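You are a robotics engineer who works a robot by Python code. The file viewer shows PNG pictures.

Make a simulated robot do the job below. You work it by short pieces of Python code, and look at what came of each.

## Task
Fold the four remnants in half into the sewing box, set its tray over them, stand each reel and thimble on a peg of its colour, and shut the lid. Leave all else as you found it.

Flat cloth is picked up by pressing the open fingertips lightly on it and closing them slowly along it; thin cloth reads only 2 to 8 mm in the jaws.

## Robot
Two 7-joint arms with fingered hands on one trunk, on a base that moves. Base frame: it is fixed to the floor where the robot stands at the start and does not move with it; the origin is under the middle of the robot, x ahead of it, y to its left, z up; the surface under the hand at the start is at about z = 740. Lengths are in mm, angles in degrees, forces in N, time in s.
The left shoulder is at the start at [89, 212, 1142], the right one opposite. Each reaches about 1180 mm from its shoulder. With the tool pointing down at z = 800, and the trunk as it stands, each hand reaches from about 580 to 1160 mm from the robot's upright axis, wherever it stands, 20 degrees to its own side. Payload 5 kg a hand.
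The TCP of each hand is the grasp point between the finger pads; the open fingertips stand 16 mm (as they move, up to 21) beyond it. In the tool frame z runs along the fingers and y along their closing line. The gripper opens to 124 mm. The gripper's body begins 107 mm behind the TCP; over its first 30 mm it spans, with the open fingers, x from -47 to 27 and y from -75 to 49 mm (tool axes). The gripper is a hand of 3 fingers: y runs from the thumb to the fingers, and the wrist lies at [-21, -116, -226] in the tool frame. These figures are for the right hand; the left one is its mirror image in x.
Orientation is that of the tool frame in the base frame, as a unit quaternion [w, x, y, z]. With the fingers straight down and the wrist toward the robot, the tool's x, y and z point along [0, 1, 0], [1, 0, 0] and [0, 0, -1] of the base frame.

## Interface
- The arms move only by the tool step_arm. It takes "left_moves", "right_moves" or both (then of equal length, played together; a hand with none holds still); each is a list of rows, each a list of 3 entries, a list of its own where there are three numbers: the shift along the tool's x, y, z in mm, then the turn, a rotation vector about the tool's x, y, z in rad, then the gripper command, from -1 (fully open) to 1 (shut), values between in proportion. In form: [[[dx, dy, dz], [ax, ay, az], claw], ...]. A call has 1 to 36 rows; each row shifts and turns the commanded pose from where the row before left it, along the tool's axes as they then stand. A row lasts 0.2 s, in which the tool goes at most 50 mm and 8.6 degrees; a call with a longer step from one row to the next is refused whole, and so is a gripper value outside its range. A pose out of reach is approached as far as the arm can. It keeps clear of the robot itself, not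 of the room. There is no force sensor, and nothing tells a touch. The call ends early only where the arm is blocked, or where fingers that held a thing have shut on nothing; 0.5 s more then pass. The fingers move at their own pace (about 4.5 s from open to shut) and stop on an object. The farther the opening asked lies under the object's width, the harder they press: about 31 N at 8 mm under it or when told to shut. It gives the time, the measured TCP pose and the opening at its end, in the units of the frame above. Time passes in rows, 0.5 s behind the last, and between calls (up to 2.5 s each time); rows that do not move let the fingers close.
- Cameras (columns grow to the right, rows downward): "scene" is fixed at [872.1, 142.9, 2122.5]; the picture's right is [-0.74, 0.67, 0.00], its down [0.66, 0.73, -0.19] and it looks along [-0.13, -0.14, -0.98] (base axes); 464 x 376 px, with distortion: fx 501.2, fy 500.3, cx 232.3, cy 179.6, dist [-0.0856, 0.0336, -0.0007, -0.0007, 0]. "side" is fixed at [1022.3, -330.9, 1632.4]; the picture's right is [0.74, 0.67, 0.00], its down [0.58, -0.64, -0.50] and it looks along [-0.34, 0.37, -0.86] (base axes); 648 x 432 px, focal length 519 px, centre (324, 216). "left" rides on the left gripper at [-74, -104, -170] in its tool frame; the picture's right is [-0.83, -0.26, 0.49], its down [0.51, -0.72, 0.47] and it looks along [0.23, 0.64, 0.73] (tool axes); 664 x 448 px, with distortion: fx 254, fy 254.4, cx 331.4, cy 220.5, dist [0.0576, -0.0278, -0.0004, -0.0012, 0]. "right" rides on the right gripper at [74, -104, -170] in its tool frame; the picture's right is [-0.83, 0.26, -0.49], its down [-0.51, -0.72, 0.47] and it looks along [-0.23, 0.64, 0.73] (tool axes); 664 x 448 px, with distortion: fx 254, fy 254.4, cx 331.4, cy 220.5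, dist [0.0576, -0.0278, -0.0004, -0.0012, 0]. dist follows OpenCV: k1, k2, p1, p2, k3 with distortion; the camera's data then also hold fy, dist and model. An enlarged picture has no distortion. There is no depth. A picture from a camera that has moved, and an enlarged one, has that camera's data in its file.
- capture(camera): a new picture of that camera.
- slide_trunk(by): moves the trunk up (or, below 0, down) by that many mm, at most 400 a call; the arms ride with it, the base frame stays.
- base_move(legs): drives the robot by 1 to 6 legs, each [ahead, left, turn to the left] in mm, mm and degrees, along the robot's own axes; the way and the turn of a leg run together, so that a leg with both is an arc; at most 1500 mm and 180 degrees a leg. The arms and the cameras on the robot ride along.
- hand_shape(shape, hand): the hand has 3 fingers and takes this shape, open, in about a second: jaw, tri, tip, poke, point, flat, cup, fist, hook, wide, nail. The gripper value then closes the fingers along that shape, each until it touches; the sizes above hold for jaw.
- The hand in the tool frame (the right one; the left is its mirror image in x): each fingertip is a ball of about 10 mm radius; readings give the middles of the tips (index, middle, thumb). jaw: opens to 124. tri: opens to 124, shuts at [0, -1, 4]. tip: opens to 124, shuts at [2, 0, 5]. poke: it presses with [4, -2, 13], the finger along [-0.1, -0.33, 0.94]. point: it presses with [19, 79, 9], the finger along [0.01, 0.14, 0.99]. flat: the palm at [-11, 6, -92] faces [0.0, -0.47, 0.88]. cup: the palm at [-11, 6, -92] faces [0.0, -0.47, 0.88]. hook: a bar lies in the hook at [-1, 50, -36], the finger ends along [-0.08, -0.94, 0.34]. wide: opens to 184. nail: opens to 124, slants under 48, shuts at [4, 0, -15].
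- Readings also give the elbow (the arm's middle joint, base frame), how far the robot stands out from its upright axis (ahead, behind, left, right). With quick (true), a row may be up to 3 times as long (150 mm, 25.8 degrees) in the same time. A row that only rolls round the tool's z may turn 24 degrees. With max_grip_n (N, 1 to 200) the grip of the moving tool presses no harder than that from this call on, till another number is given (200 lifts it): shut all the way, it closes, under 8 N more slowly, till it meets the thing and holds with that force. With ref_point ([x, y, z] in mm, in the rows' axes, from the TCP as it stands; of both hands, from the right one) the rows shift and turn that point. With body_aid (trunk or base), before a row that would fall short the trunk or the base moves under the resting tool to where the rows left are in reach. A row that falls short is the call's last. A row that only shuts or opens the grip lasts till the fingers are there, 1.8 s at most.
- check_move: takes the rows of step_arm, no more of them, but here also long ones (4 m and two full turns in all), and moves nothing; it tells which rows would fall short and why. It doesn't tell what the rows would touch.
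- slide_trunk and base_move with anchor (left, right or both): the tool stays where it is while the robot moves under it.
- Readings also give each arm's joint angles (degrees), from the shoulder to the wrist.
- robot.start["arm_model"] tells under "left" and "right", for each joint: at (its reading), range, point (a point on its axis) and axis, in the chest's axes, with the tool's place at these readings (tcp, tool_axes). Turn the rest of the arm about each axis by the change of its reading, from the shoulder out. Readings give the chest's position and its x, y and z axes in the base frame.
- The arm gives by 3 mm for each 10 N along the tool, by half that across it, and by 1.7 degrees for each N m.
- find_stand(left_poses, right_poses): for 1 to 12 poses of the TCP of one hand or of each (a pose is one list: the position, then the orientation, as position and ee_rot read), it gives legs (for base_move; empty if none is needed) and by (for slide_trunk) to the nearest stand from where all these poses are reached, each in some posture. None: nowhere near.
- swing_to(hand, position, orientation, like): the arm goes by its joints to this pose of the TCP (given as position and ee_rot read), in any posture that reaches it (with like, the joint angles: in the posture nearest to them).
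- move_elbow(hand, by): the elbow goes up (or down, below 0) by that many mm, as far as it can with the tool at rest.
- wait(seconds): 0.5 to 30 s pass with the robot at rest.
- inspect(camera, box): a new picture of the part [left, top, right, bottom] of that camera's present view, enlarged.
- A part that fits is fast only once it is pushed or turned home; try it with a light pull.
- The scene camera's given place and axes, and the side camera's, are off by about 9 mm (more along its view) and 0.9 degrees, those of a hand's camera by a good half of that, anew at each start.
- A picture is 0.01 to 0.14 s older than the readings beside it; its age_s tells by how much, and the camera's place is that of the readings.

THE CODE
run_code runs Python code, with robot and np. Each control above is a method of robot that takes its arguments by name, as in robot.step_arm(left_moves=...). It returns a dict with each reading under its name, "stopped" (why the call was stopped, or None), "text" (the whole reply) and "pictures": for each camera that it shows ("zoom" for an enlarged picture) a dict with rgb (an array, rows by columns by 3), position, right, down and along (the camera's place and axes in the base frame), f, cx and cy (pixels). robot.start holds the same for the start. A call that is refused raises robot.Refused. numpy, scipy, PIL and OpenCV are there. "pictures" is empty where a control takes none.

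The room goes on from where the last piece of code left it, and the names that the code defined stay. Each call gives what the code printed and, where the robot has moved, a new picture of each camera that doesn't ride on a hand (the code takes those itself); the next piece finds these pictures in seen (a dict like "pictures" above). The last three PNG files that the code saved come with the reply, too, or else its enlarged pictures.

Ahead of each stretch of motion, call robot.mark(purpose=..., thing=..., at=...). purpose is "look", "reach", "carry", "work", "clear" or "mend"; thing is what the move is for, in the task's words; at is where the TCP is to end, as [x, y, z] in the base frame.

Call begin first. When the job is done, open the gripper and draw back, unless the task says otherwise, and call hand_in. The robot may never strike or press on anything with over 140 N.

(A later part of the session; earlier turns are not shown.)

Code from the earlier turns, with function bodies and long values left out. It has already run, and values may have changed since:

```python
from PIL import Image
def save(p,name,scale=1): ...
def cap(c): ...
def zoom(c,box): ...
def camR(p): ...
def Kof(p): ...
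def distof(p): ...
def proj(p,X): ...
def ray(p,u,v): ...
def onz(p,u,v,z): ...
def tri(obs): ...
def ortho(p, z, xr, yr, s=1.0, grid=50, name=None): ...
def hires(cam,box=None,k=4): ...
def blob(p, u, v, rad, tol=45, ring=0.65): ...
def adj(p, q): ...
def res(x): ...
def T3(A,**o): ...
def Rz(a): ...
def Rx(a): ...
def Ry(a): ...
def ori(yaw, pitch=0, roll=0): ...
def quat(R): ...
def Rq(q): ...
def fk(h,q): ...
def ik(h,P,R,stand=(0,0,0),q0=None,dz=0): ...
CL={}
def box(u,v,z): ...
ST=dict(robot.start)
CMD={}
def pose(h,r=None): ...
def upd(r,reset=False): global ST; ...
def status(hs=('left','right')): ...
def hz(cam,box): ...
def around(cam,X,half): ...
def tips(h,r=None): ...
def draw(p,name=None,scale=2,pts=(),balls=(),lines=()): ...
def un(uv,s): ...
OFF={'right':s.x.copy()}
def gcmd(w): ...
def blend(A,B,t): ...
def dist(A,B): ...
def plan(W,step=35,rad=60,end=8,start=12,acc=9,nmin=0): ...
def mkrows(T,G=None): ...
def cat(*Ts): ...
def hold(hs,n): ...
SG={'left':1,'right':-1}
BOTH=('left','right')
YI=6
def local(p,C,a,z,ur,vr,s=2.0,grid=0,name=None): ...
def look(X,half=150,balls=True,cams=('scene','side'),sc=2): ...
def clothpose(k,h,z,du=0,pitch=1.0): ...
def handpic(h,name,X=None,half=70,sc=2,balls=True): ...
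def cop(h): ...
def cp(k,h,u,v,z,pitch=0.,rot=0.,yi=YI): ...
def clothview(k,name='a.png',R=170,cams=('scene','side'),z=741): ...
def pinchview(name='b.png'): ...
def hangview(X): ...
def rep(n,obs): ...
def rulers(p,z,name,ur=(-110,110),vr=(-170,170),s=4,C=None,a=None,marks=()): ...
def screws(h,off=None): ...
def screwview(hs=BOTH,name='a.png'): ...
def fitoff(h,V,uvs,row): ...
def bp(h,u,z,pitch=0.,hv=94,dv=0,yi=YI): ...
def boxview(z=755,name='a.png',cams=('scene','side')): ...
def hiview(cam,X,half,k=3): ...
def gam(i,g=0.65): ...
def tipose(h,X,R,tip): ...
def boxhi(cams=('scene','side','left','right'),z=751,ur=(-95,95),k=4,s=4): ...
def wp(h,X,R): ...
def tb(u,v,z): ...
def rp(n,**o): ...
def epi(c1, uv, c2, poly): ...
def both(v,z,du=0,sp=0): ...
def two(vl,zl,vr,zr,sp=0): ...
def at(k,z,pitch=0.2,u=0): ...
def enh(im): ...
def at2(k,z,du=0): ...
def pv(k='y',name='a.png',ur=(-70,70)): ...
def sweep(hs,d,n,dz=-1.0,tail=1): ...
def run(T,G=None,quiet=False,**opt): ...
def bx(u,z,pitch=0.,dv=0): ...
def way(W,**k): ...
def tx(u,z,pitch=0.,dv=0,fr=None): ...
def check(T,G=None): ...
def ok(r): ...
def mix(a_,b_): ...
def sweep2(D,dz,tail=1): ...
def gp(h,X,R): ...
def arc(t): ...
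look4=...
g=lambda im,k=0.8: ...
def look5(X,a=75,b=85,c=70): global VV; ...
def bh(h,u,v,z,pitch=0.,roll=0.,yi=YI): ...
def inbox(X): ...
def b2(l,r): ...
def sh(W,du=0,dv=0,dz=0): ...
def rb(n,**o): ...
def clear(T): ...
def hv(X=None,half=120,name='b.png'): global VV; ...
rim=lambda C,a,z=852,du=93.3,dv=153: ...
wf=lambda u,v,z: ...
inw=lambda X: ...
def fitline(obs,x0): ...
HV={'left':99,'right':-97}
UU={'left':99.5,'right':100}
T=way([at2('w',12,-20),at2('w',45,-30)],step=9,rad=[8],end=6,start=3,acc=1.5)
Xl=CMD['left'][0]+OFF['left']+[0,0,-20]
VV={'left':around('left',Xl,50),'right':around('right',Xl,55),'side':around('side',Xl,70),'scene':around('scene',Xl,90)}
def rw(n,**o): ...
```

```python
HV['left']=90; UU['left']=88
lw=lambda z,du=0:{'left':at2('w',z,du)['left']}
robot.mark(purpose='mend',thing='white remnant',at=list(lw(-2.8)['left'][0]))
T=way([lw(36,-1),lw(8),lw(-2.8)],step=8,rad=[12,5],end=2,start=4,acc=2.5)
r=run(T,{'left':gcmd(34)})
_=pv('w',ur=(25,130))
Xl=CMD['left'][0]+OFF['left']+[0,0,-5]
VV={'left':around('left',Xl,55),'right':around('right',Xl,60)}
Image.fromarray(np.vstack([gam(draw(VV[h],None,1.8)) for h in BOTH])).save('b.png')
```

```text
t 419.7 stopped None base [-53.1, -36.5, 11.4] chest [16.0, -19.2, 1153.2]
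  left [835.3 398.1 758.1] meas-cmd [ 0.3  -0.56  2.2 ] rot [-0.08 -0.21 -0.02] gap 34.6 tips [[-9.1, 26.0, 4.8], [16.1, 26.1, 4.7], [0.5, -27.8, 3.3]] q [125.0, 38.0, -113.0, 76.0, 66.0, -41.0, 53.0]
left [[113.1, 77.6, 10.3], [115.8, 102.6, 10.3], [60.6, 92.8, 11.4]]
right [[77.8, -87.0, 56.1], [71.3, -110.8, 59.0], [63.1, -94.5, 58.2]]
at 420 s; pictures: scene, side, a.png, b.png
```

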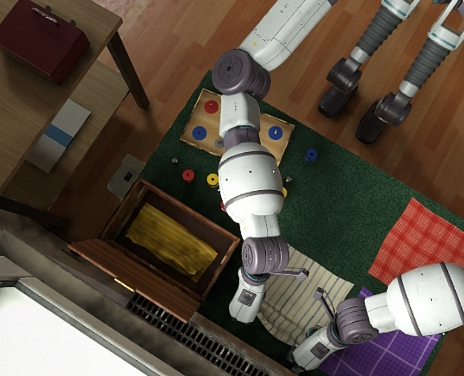

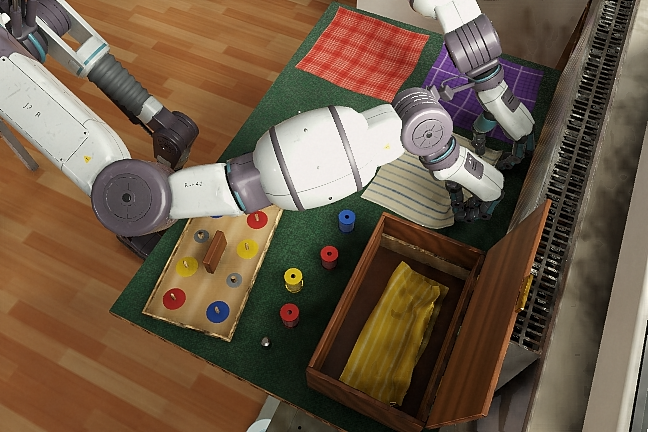

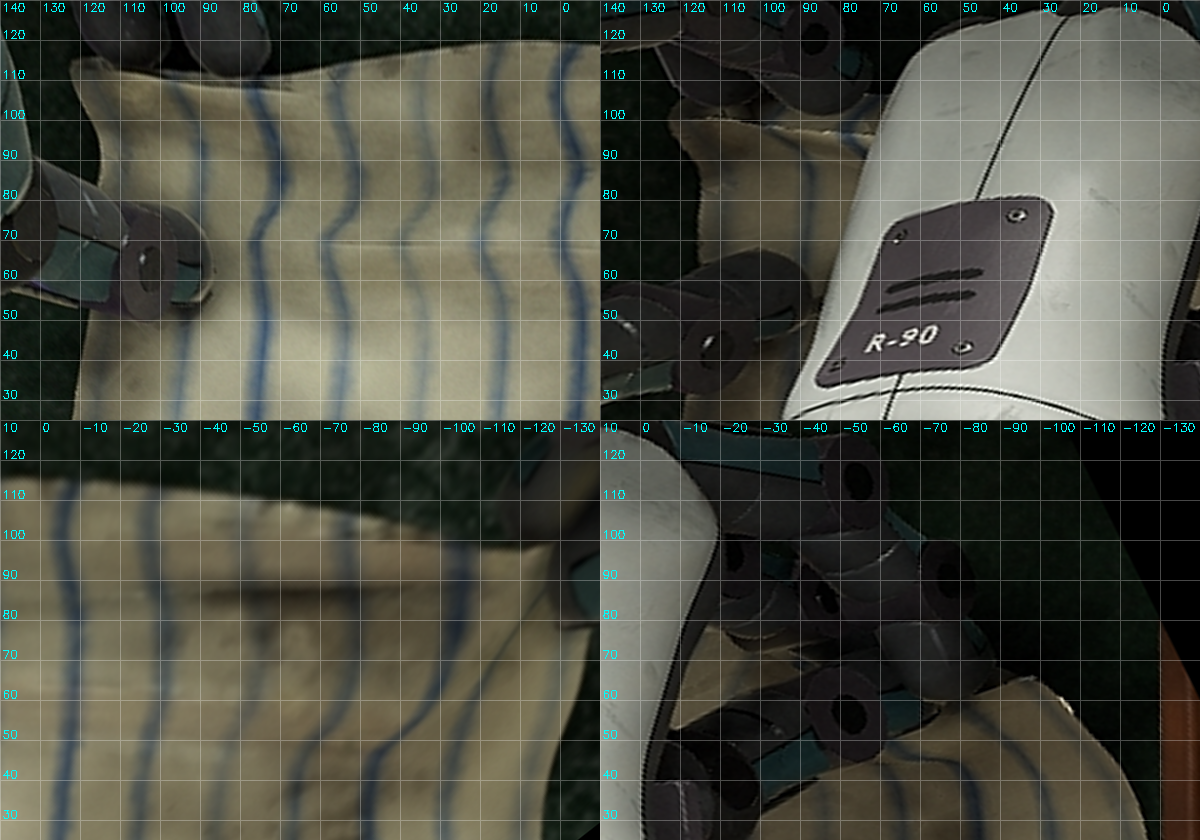

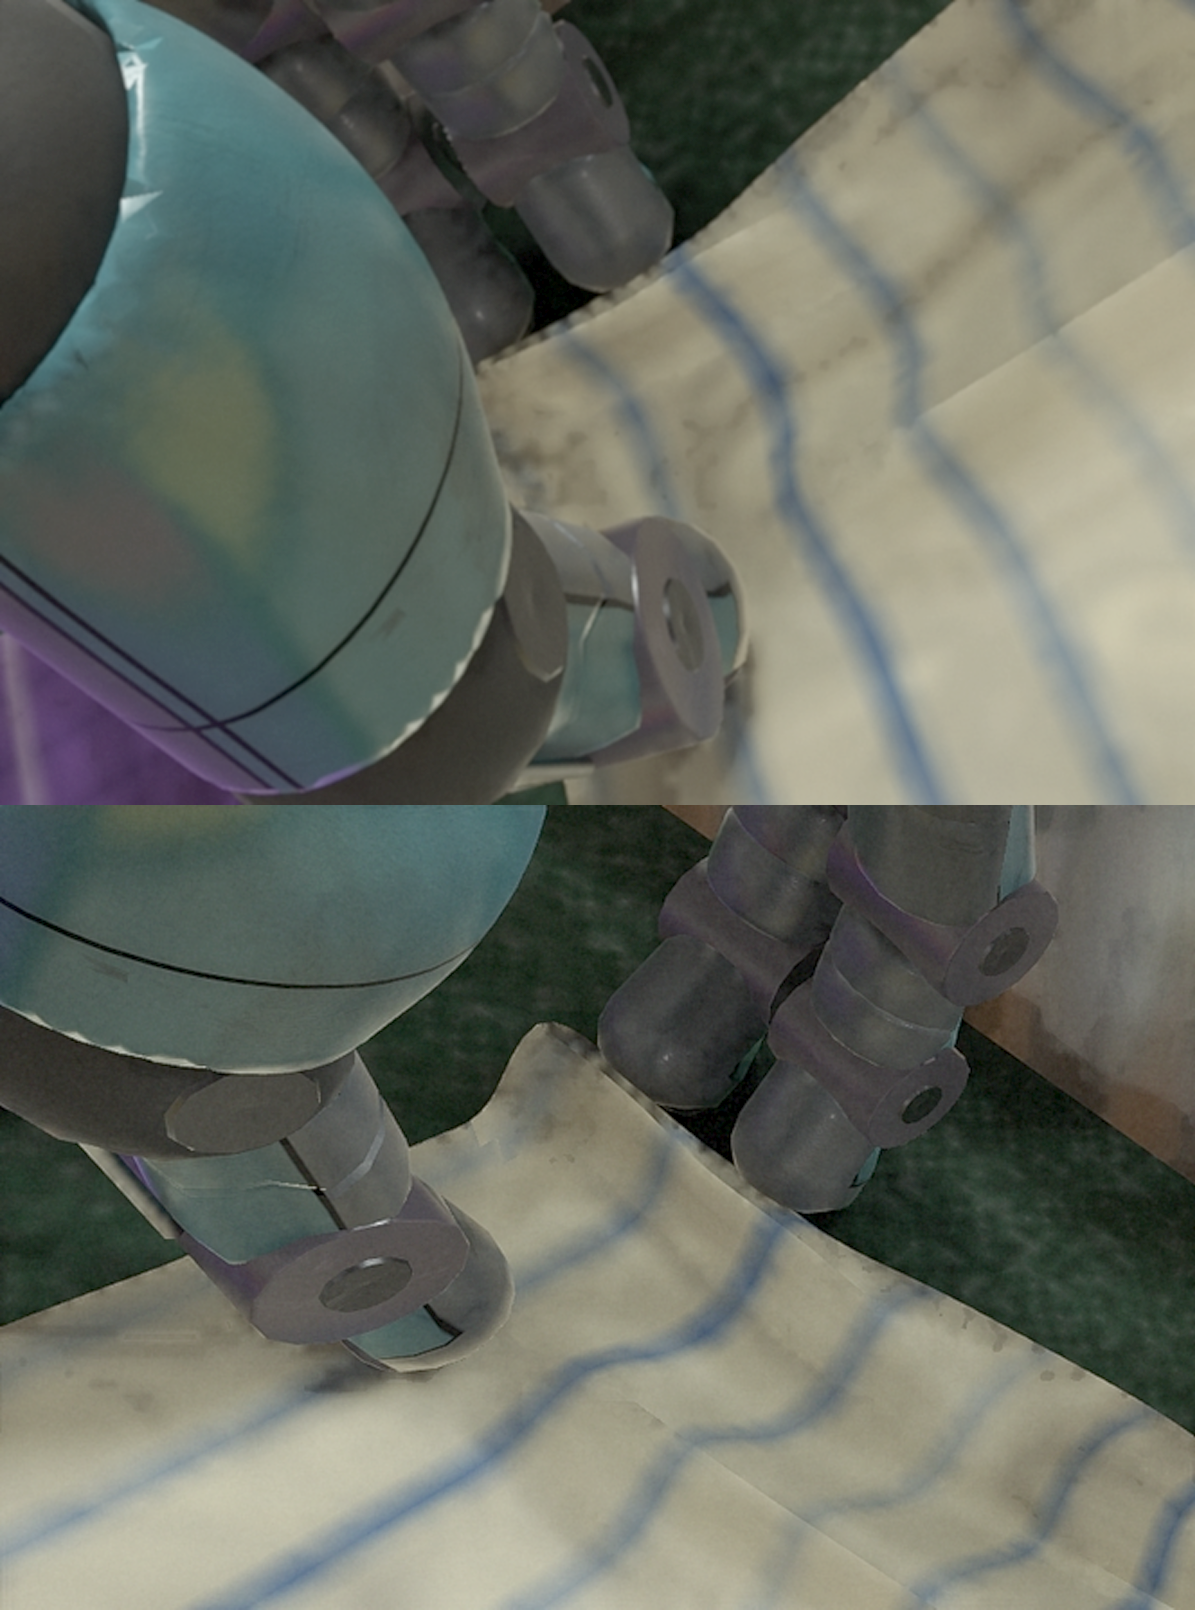

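```python
r=run(sweep2({'left':17},{'left':0},tail=3),1)
VV={'left':around('left',Xl,55),'right':around('right',Xl,60)}
Image.fromarray(np.vstack([gam(draw(VV[h],None,1.8)) for h in BOTH])).save('a.png')
if ST['left']['gap']<6 if isinstance(ST.get('left'),dict) and 'gap' in ST['left'] else True:
    T=way([lw(10,-18),lw(40,-21)],step=8,rad=[8],end=5,start=2,acc=1.2)
    r=run(T,1)
    Xl=CMD['left'][0]+OFF['left']+[0,0,-15]
    VV={'left':around('left',Xl,65),'right':around('right',Xl,70)}
    Image.fromarray(np.vstack([gam(draw(VV[h],None,1.8)) for h in BOTH])).save('b.png')
```

```text
t 422.0 stopped None base [-53.2, -36.5, 11.4] chest [15.9, -19.0, 1153.1]
  left [818.6 395.  759. ] meas-cmd [ 0.35 -0.71  3.1 ] rot [ 0.08 -0.2  -0.18] gap 0.0 tips [[-9.5, 4.0, 4.6], [16.2, 8.0, 5.7], [-0.9, -10.2, 5.1]] q [125.0, 40.0, -113.0, 79.0, 63.0, -42.0, 55.0]
t 425.1 stopped None base [-53.1, -36.5, 11.4] chest [16.5, -18.9, 1154.2]
  left [815.4 393.1 797.7] meas-cmd [ 0.59  0.22 -1.  ] rot [-0.01 -0.13 -0.02] gap 0.0 tips [[-9.4, 2.7, 4.6], [13.7, 6.0, 5.1], [0.8, -7.6, 2.7]] q [128.0, 41.0, -112.0, 82.0, 65.0, -45.0, 54.0]
at 425 s; pictures: scene, side, a.png, b.png
```

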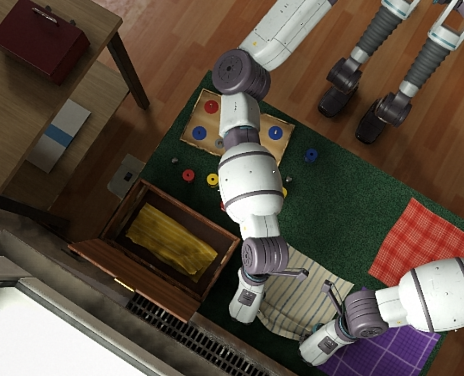

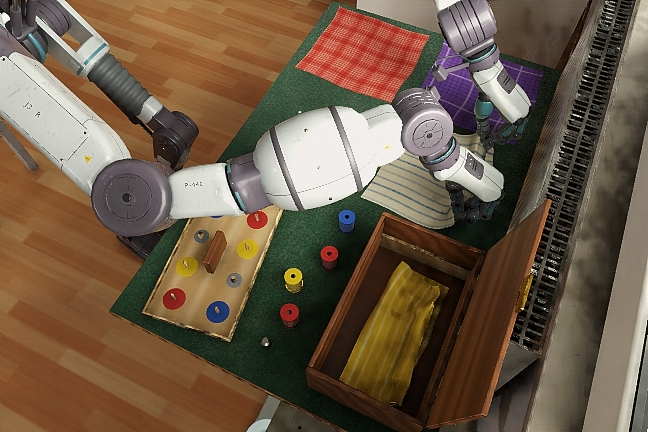

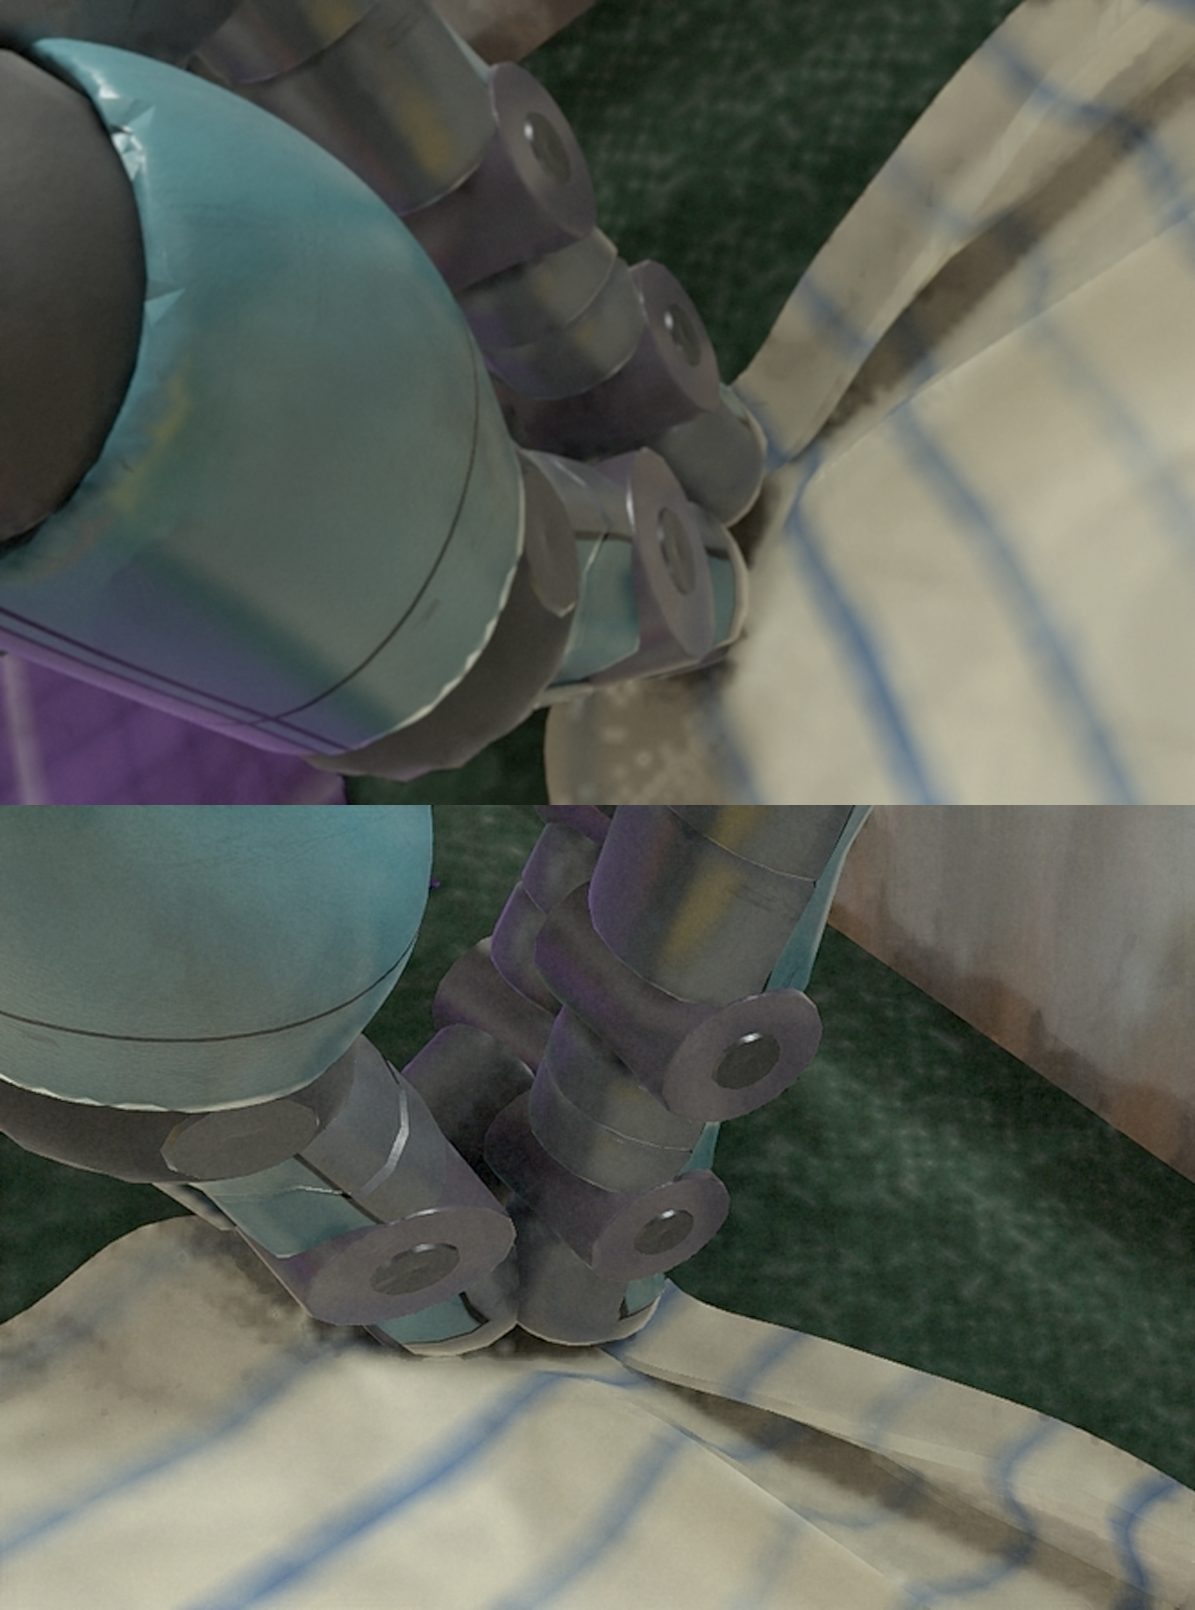

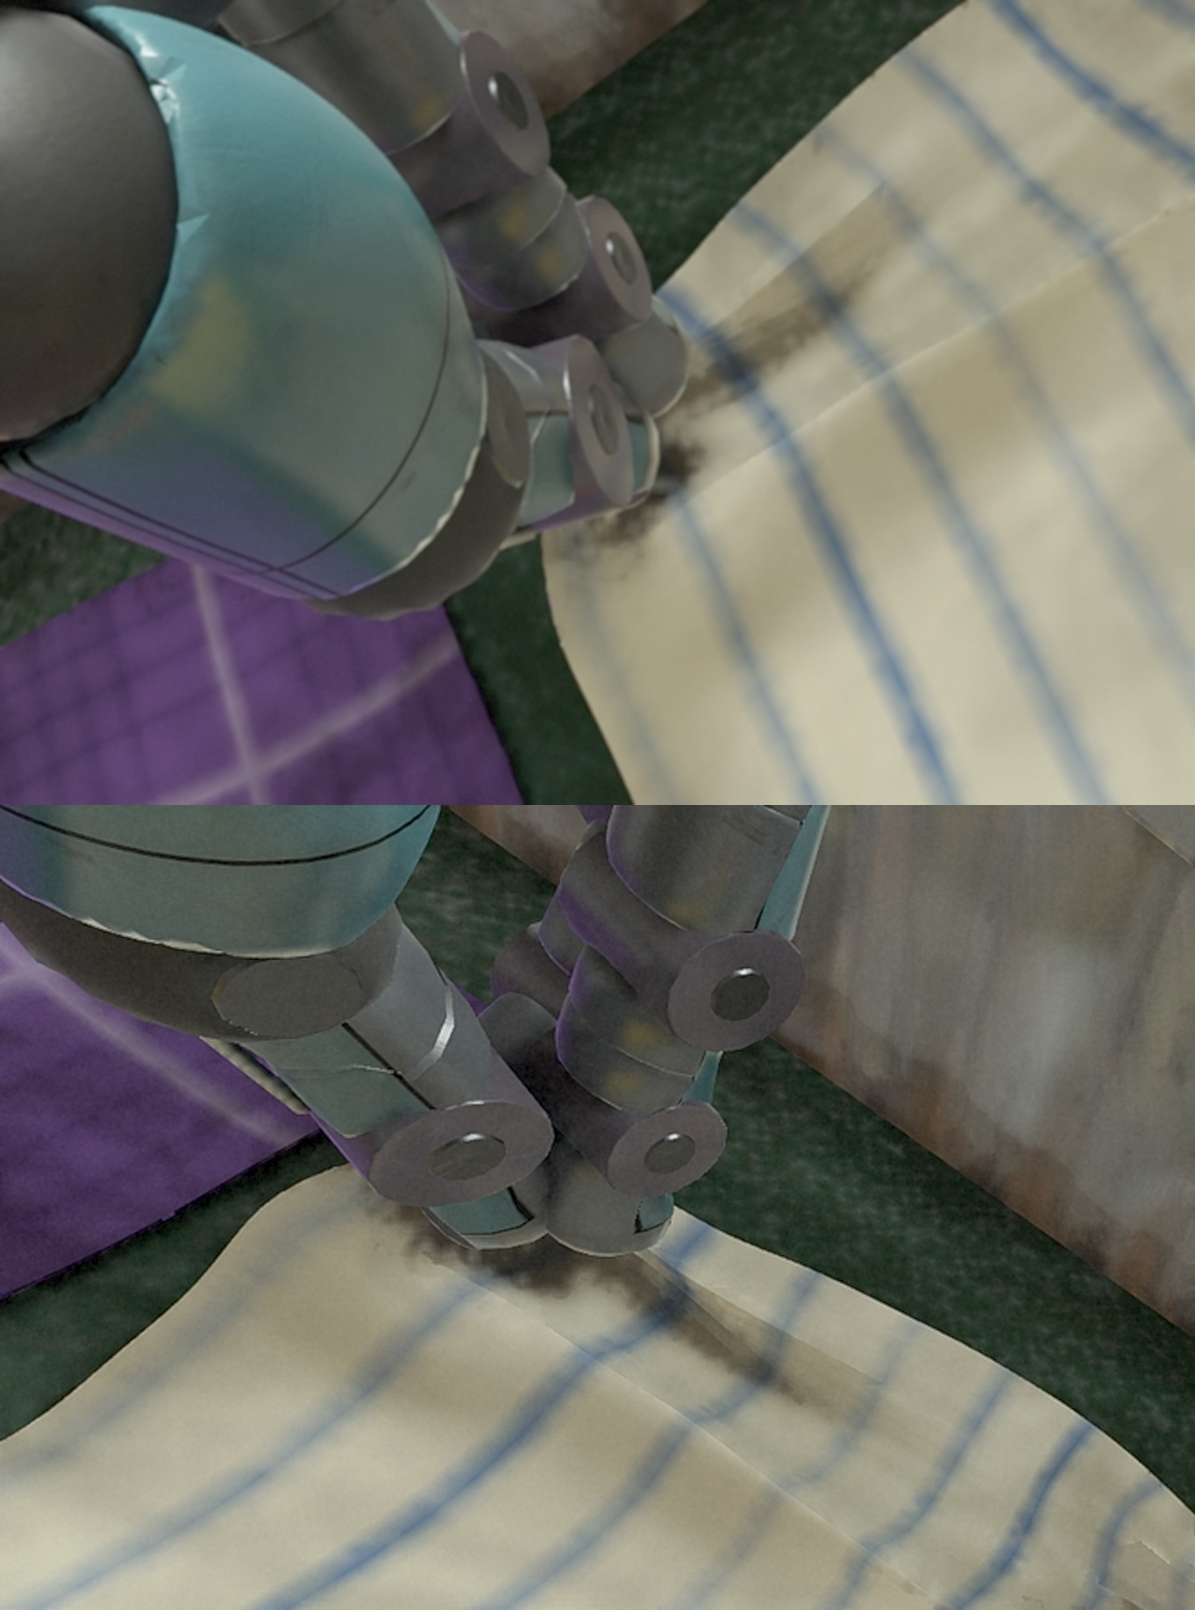

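```python
def tw(k,u,z,pitch,vl,vr,dzl=0):
    c,a=CL[k]; o={}
    for h,v in (('left',vl),('right',vr)):
        R=ori(a-SG[h]*YI,pitch); X=c+Rz(a)@[u,v,0]; X[2]=z+(dzl if h=='left' else 0); o[h]=(X-OFF[h],R)
    return o
W=[tw('w',35,870,3,90,-97),tw('w',-25,950,8,90,-97),tw('w',-45,1020,12,90,-97)]
T=way(W,step=24,rad=[40,40],end=6,start=4,acc=3)
robot.mark(purpose='carry',thing='white remnant',at=list(W[-1]['right'][0]))
if ok(check(T)):
    r=run(T,1)
    look4(wf(-45,0,930),190)
```

```text
19 rows: every row is in reach

t 429.8 stopped None base [-53.1, -36.5, 11.4] chest [16.3, -18.8, 1154.5]
  left [ 707.9  362.5 1021.9] meas-cmd [ 0.75  0.5  -0.5 ] rot [-0.1   0.09  0.19] gap 0.0 tips [[-9.4, 2.7, 4.6], [13.7, 6.0, 5.1], [0.8, -7.6, 2.7]] q [145.0, 56.0, -108.0, 110.0, 58.0, -59.0, 65.0]
  right [ 759.3  190.9 1021.6] meas-cmd [1.21 1.35 0.  ] rot [-0.07 -0.   -0.28] gap 0.0 tips [[8.8, 6.0, 6.1], [-13.2, 1.5, 4.1], [2.7, -7.0, 4.2]] q [104.0, 20.0, -56.0, 101.0, 34.0, -90.0, 50.0]
at 430 s; pictures: scene, side, a.png, b.png, c.png
```

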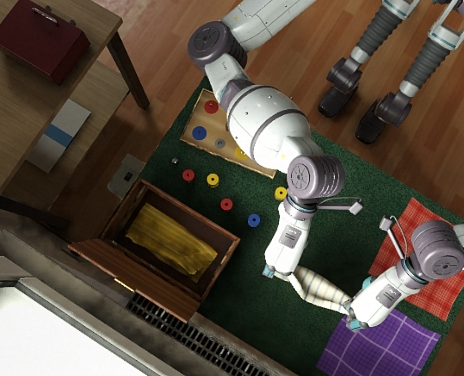

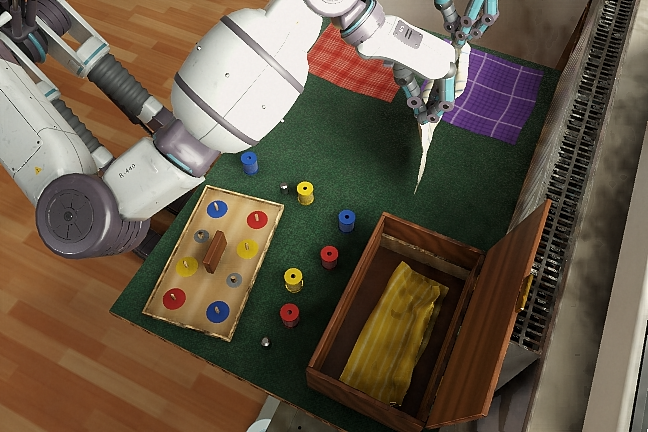

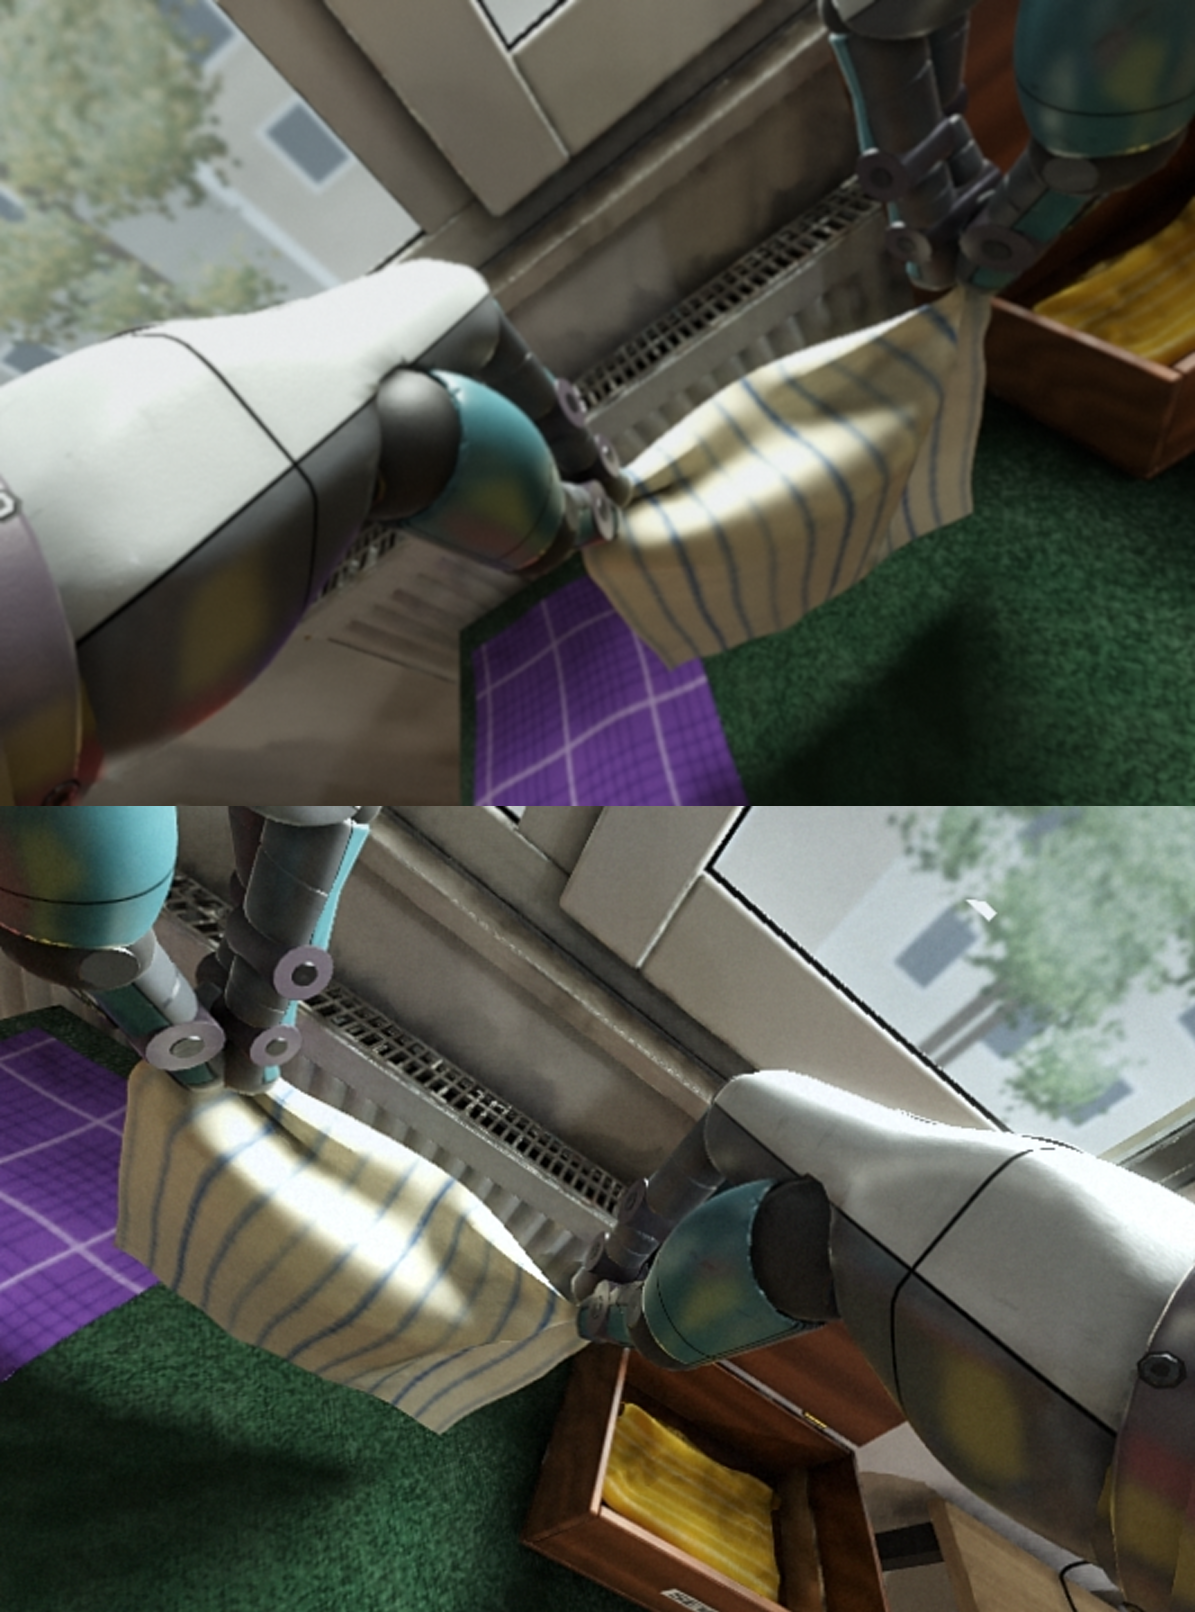

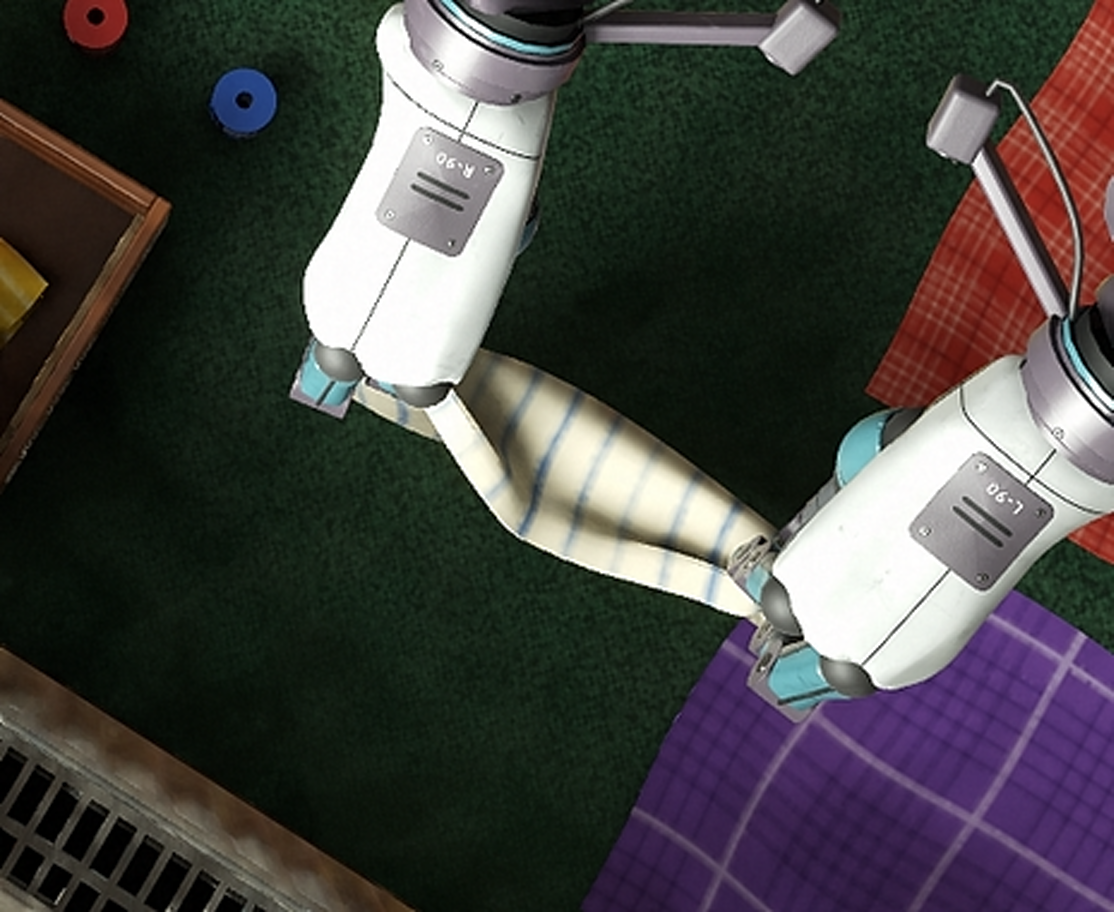

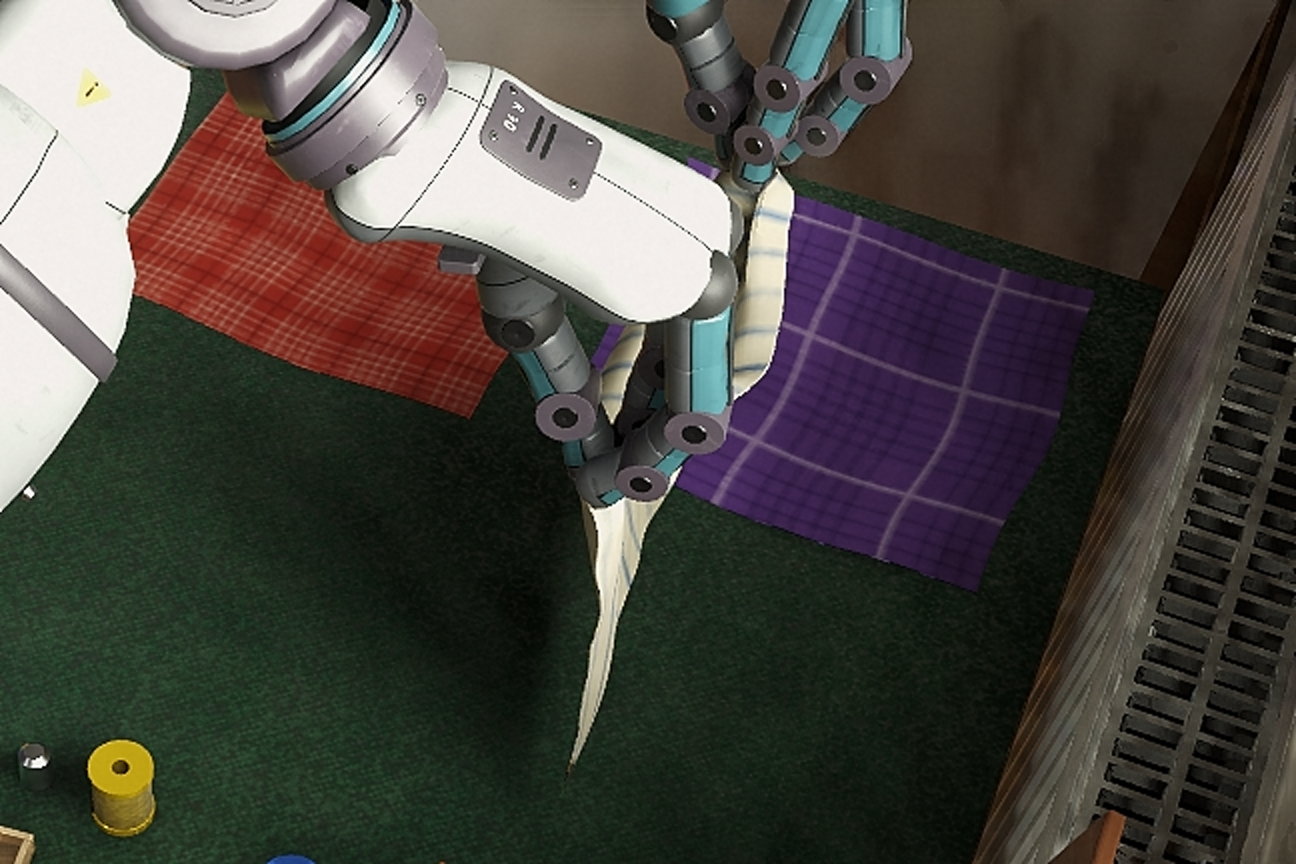

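```python
_=rw('bottom right',left=un((972,512),1.8),right=un((440,1434-806),1.8),side=un((566,785),2))
_=rw('bottom left',left=un((673,668),1.8),right=un((116,1243-806),1.8))
_=rw('bottom mid stripe',left=un((807,612),1.8),right=un((257,1345-806),1.8))
_=rw('top mid stripe',left=un((742,377),1.8),right=un((452,1178-806),1.8),scene=un((522,537),2.4))
_=rw('top left stripe',right=un((288,1088-806),1.8),scene=un((707,600),2.4),side=un((793,215),2))
print([inw(t+OFF['left']) for t in tips('left')],[inw(t+OFF['right']) for t in tips('right')])
```

```text
bottom right [-27.68 -90.56 782.8 ] [3.84 2.85 1.43]
bottom left [-41.22 143.08 830.38] [1.99 1.99]
bottom mid stripe [-50.97  43.41 826.  ] [1.84 1.84]
top mid stripe [ -4.42  -1.69 992.21] [2.08 2.16 0.49]
top left stripe [ -22.55   73.2  1003.44] [1.56 1.68 0.89]
[array([ -41.52,   80.55, 1015.57]), array([ -35.87,  103.19, 1015.73]), array([ -50.91,   91.76, 1015.29])] [array([ -37.24,  -86.57, 1015.27]), array([ -39.84, -108.94, 1016.32]), array([ -49.68,  -93.95, 1014.44])]
at 430 s; pictures: none, as the robot has not moved
```

```python
GO={'left':(-3,91),'right':(-2,-95)}; ROLL={'left':0,'right':0}
top=b2((15,1062,14),(15,1104,14))
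W=[sh(top,-75,280,-6),top,b2((45,1005,14),(45,1047,14)),b2((47,964,14),(47,1006,14))]
T=way(W,step=30,rad=[70,50,20],end=5,start=4,acc=3.5)
print([round(inbox(p[0]+OFF['right'])[1]) for p in T['right']],[round(p[0][2]) for p in T['right']])
robot.mark(purpose='carry',thing='white remnant',at=list(W[-1]['right'][0]))
if ok(check(T)):
    r=run(T,1)
    look4(box(40,0,850),200)
```

```text
[251, 246, 239, 230, 219, 203, 183, 158, 129, 101, 72, 43, 14, -15, -42, -66, -86, -95, -95, -95, -95, -95, -95, -95, -95] [1024, 1030, 1037, 1048, 1060, 1073, 1086, 1096, 1101, 1102, 1103, 1103, 1104, 1104, 1105, 1104, 1097, 1081, 1065, 1051, 1037, 1026, 1018, 1012, 1008]
25 rows: every row is in reach

t 435.5 stopped None base [-53.1, -36.5, 11.4] chest [16.6, -18.7, 1152.8]
  left [933.9  65.5 966.9] meas-cmd [ 0.46 -0.03 -0.23] rot [-0.   -0.04 -0.14] gap 0.0 tips [[-9.4, 2.7, 4.6], [13.7, 6.0, 5.1], [0.8, -7.6, 2.7]] q [134.0, 12.0, -106.0, 72.0, 55.0, -58.0, 76.0]
  right [ 987.  -104.  1007.4] meas-cmd [ 1.32  0.98 -0.68] rot [-0.2   0.2  -0.18] gap 0.0 tips [[8.8, 6.0, 6.1], [-13.2, 1.5, 4.1], [2.7, -7.0, 4.2]] q [103.0, 37.0, -45.0, 76.0, 51.0, -66.0, 15.0]
at 436 s; pictures: scene, side, a.png, b.png, c.png
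```

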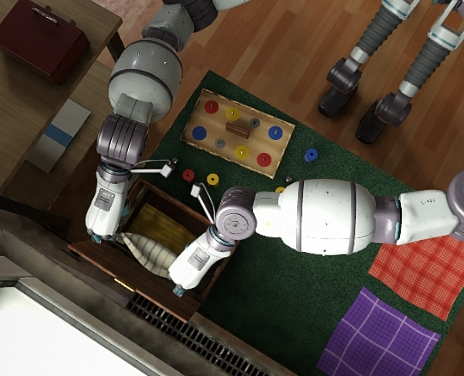

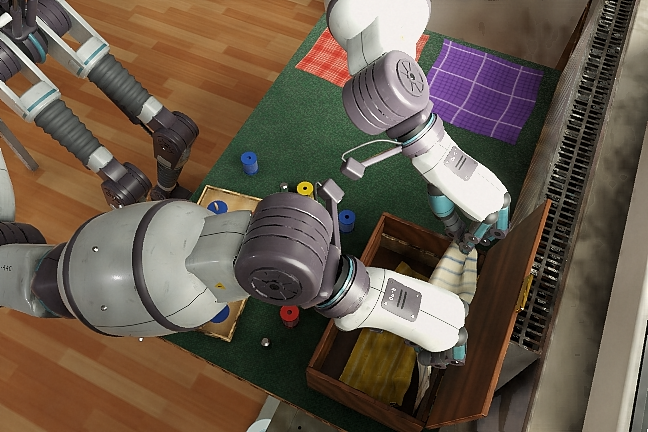

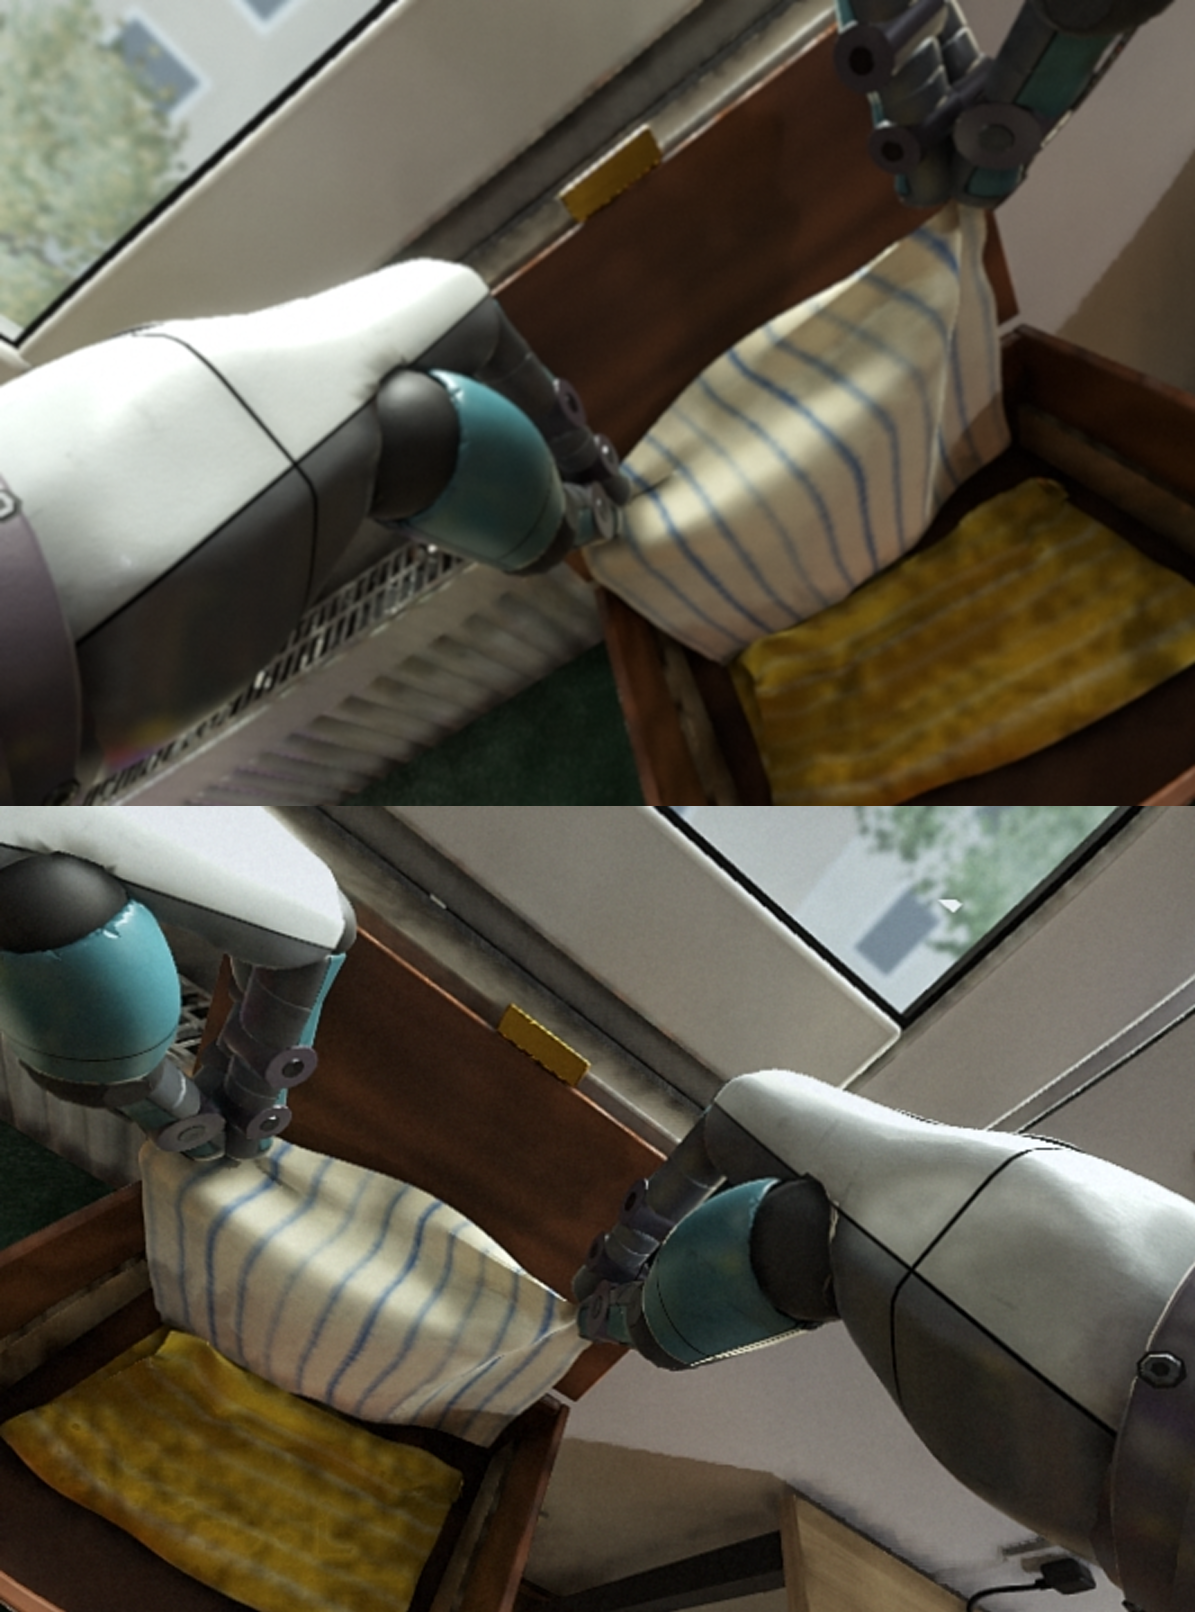

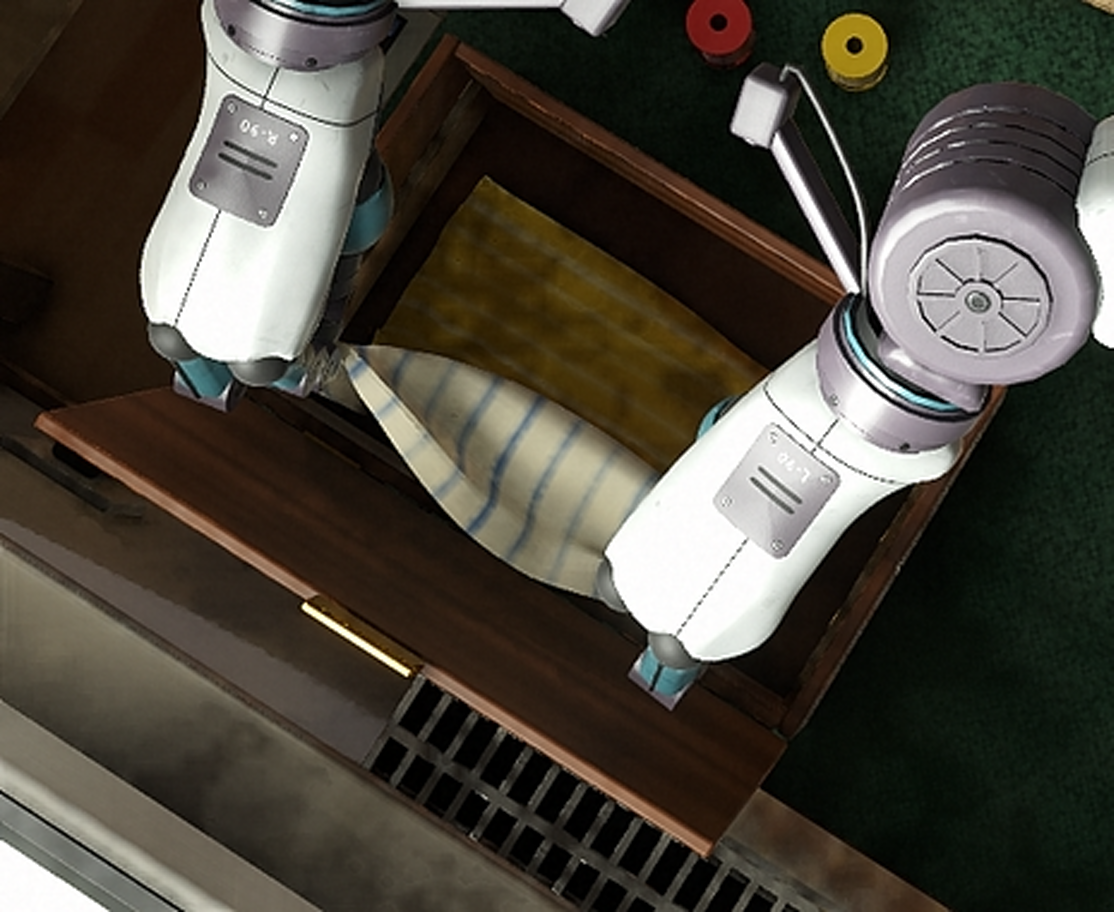

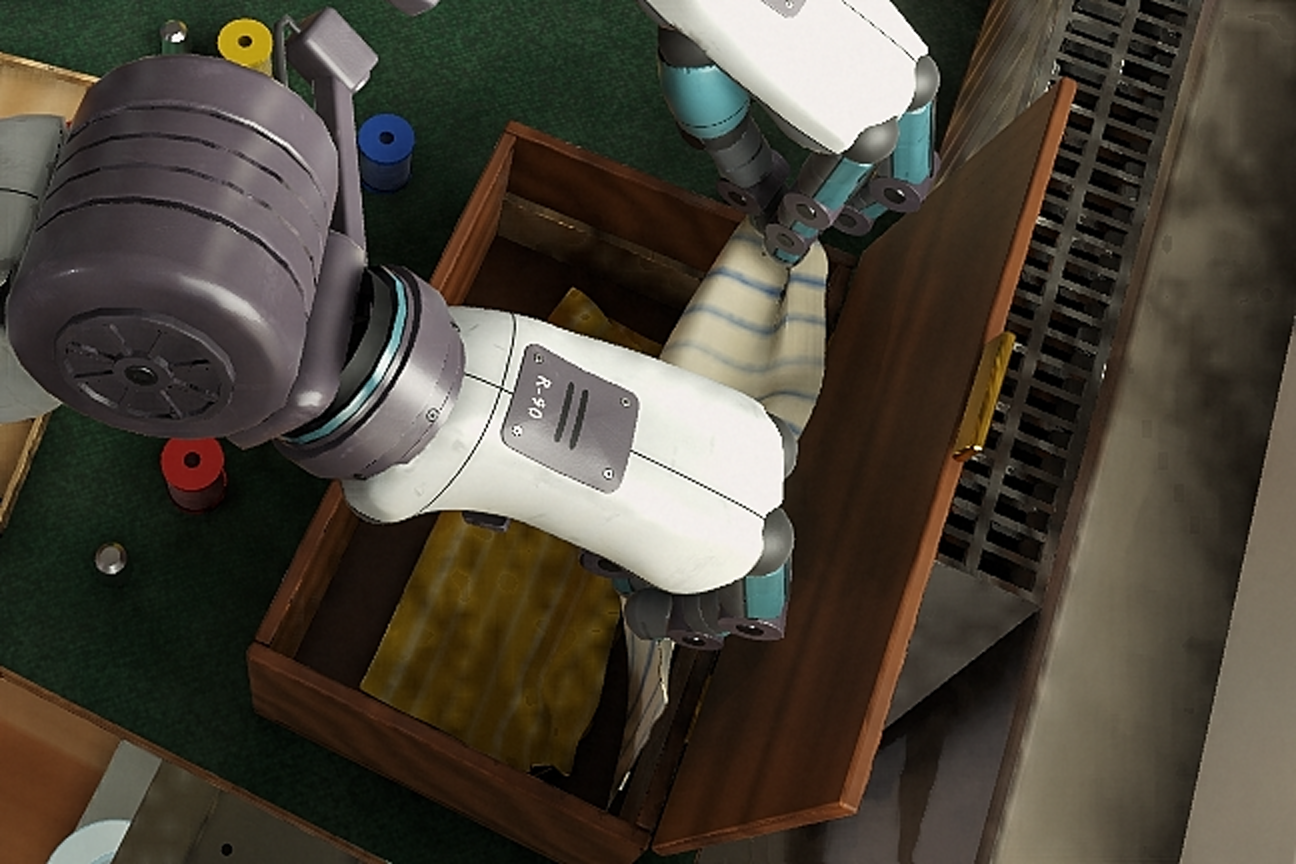

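```python
_=rb('bottom right',left=un((1011,445),1.8),right=un((488,1447-806),1.8),side=un((608,808),2))
_=rb('bottom left',left=un((727,662),1.8),right=un((163,1322-806),1.8))
_=rb('mid stripe',left=un((876,568),1.8),right=un((329,1398-806),1.8))
_=rb('stripe L2',left=un((797,620),1.8),right=un((213,1348-806),1.8))
_=rb('top mid',left=un((728,348),1.8),right=un((440,1203-806),1.8),scene=un((470,530),2.4))
_=rb('yellow fold R',side=un((361,687),2),scene=un((487,177),2.4))
_=rb('yellow fold L',side=un((573,289),2),right=un((3,1425-806),1.8))
```

```text
bottom right [  79.24 -126.45  773.63] [4.09 4.68 0.65]
bottom left [ 53.12 109.17 765.44] [3.28 3.28]
mid stripe [ 52.81  -7.5  780.09] [4.75 4.75]
stripe L2 [ 13.36  47.41 863.17] [4.75 4.75]
top mid [ 84.19  -0.87 966.15] [2.19 2.5  0.73]
yellow fold R [ -49.79 -121.23  752.13] [0.22 0.22]
yellow fold L [-31.12 108.47 790.7 ] [1.66 1.66]
at 436 s; pictures: none, as the robot has not moved
```

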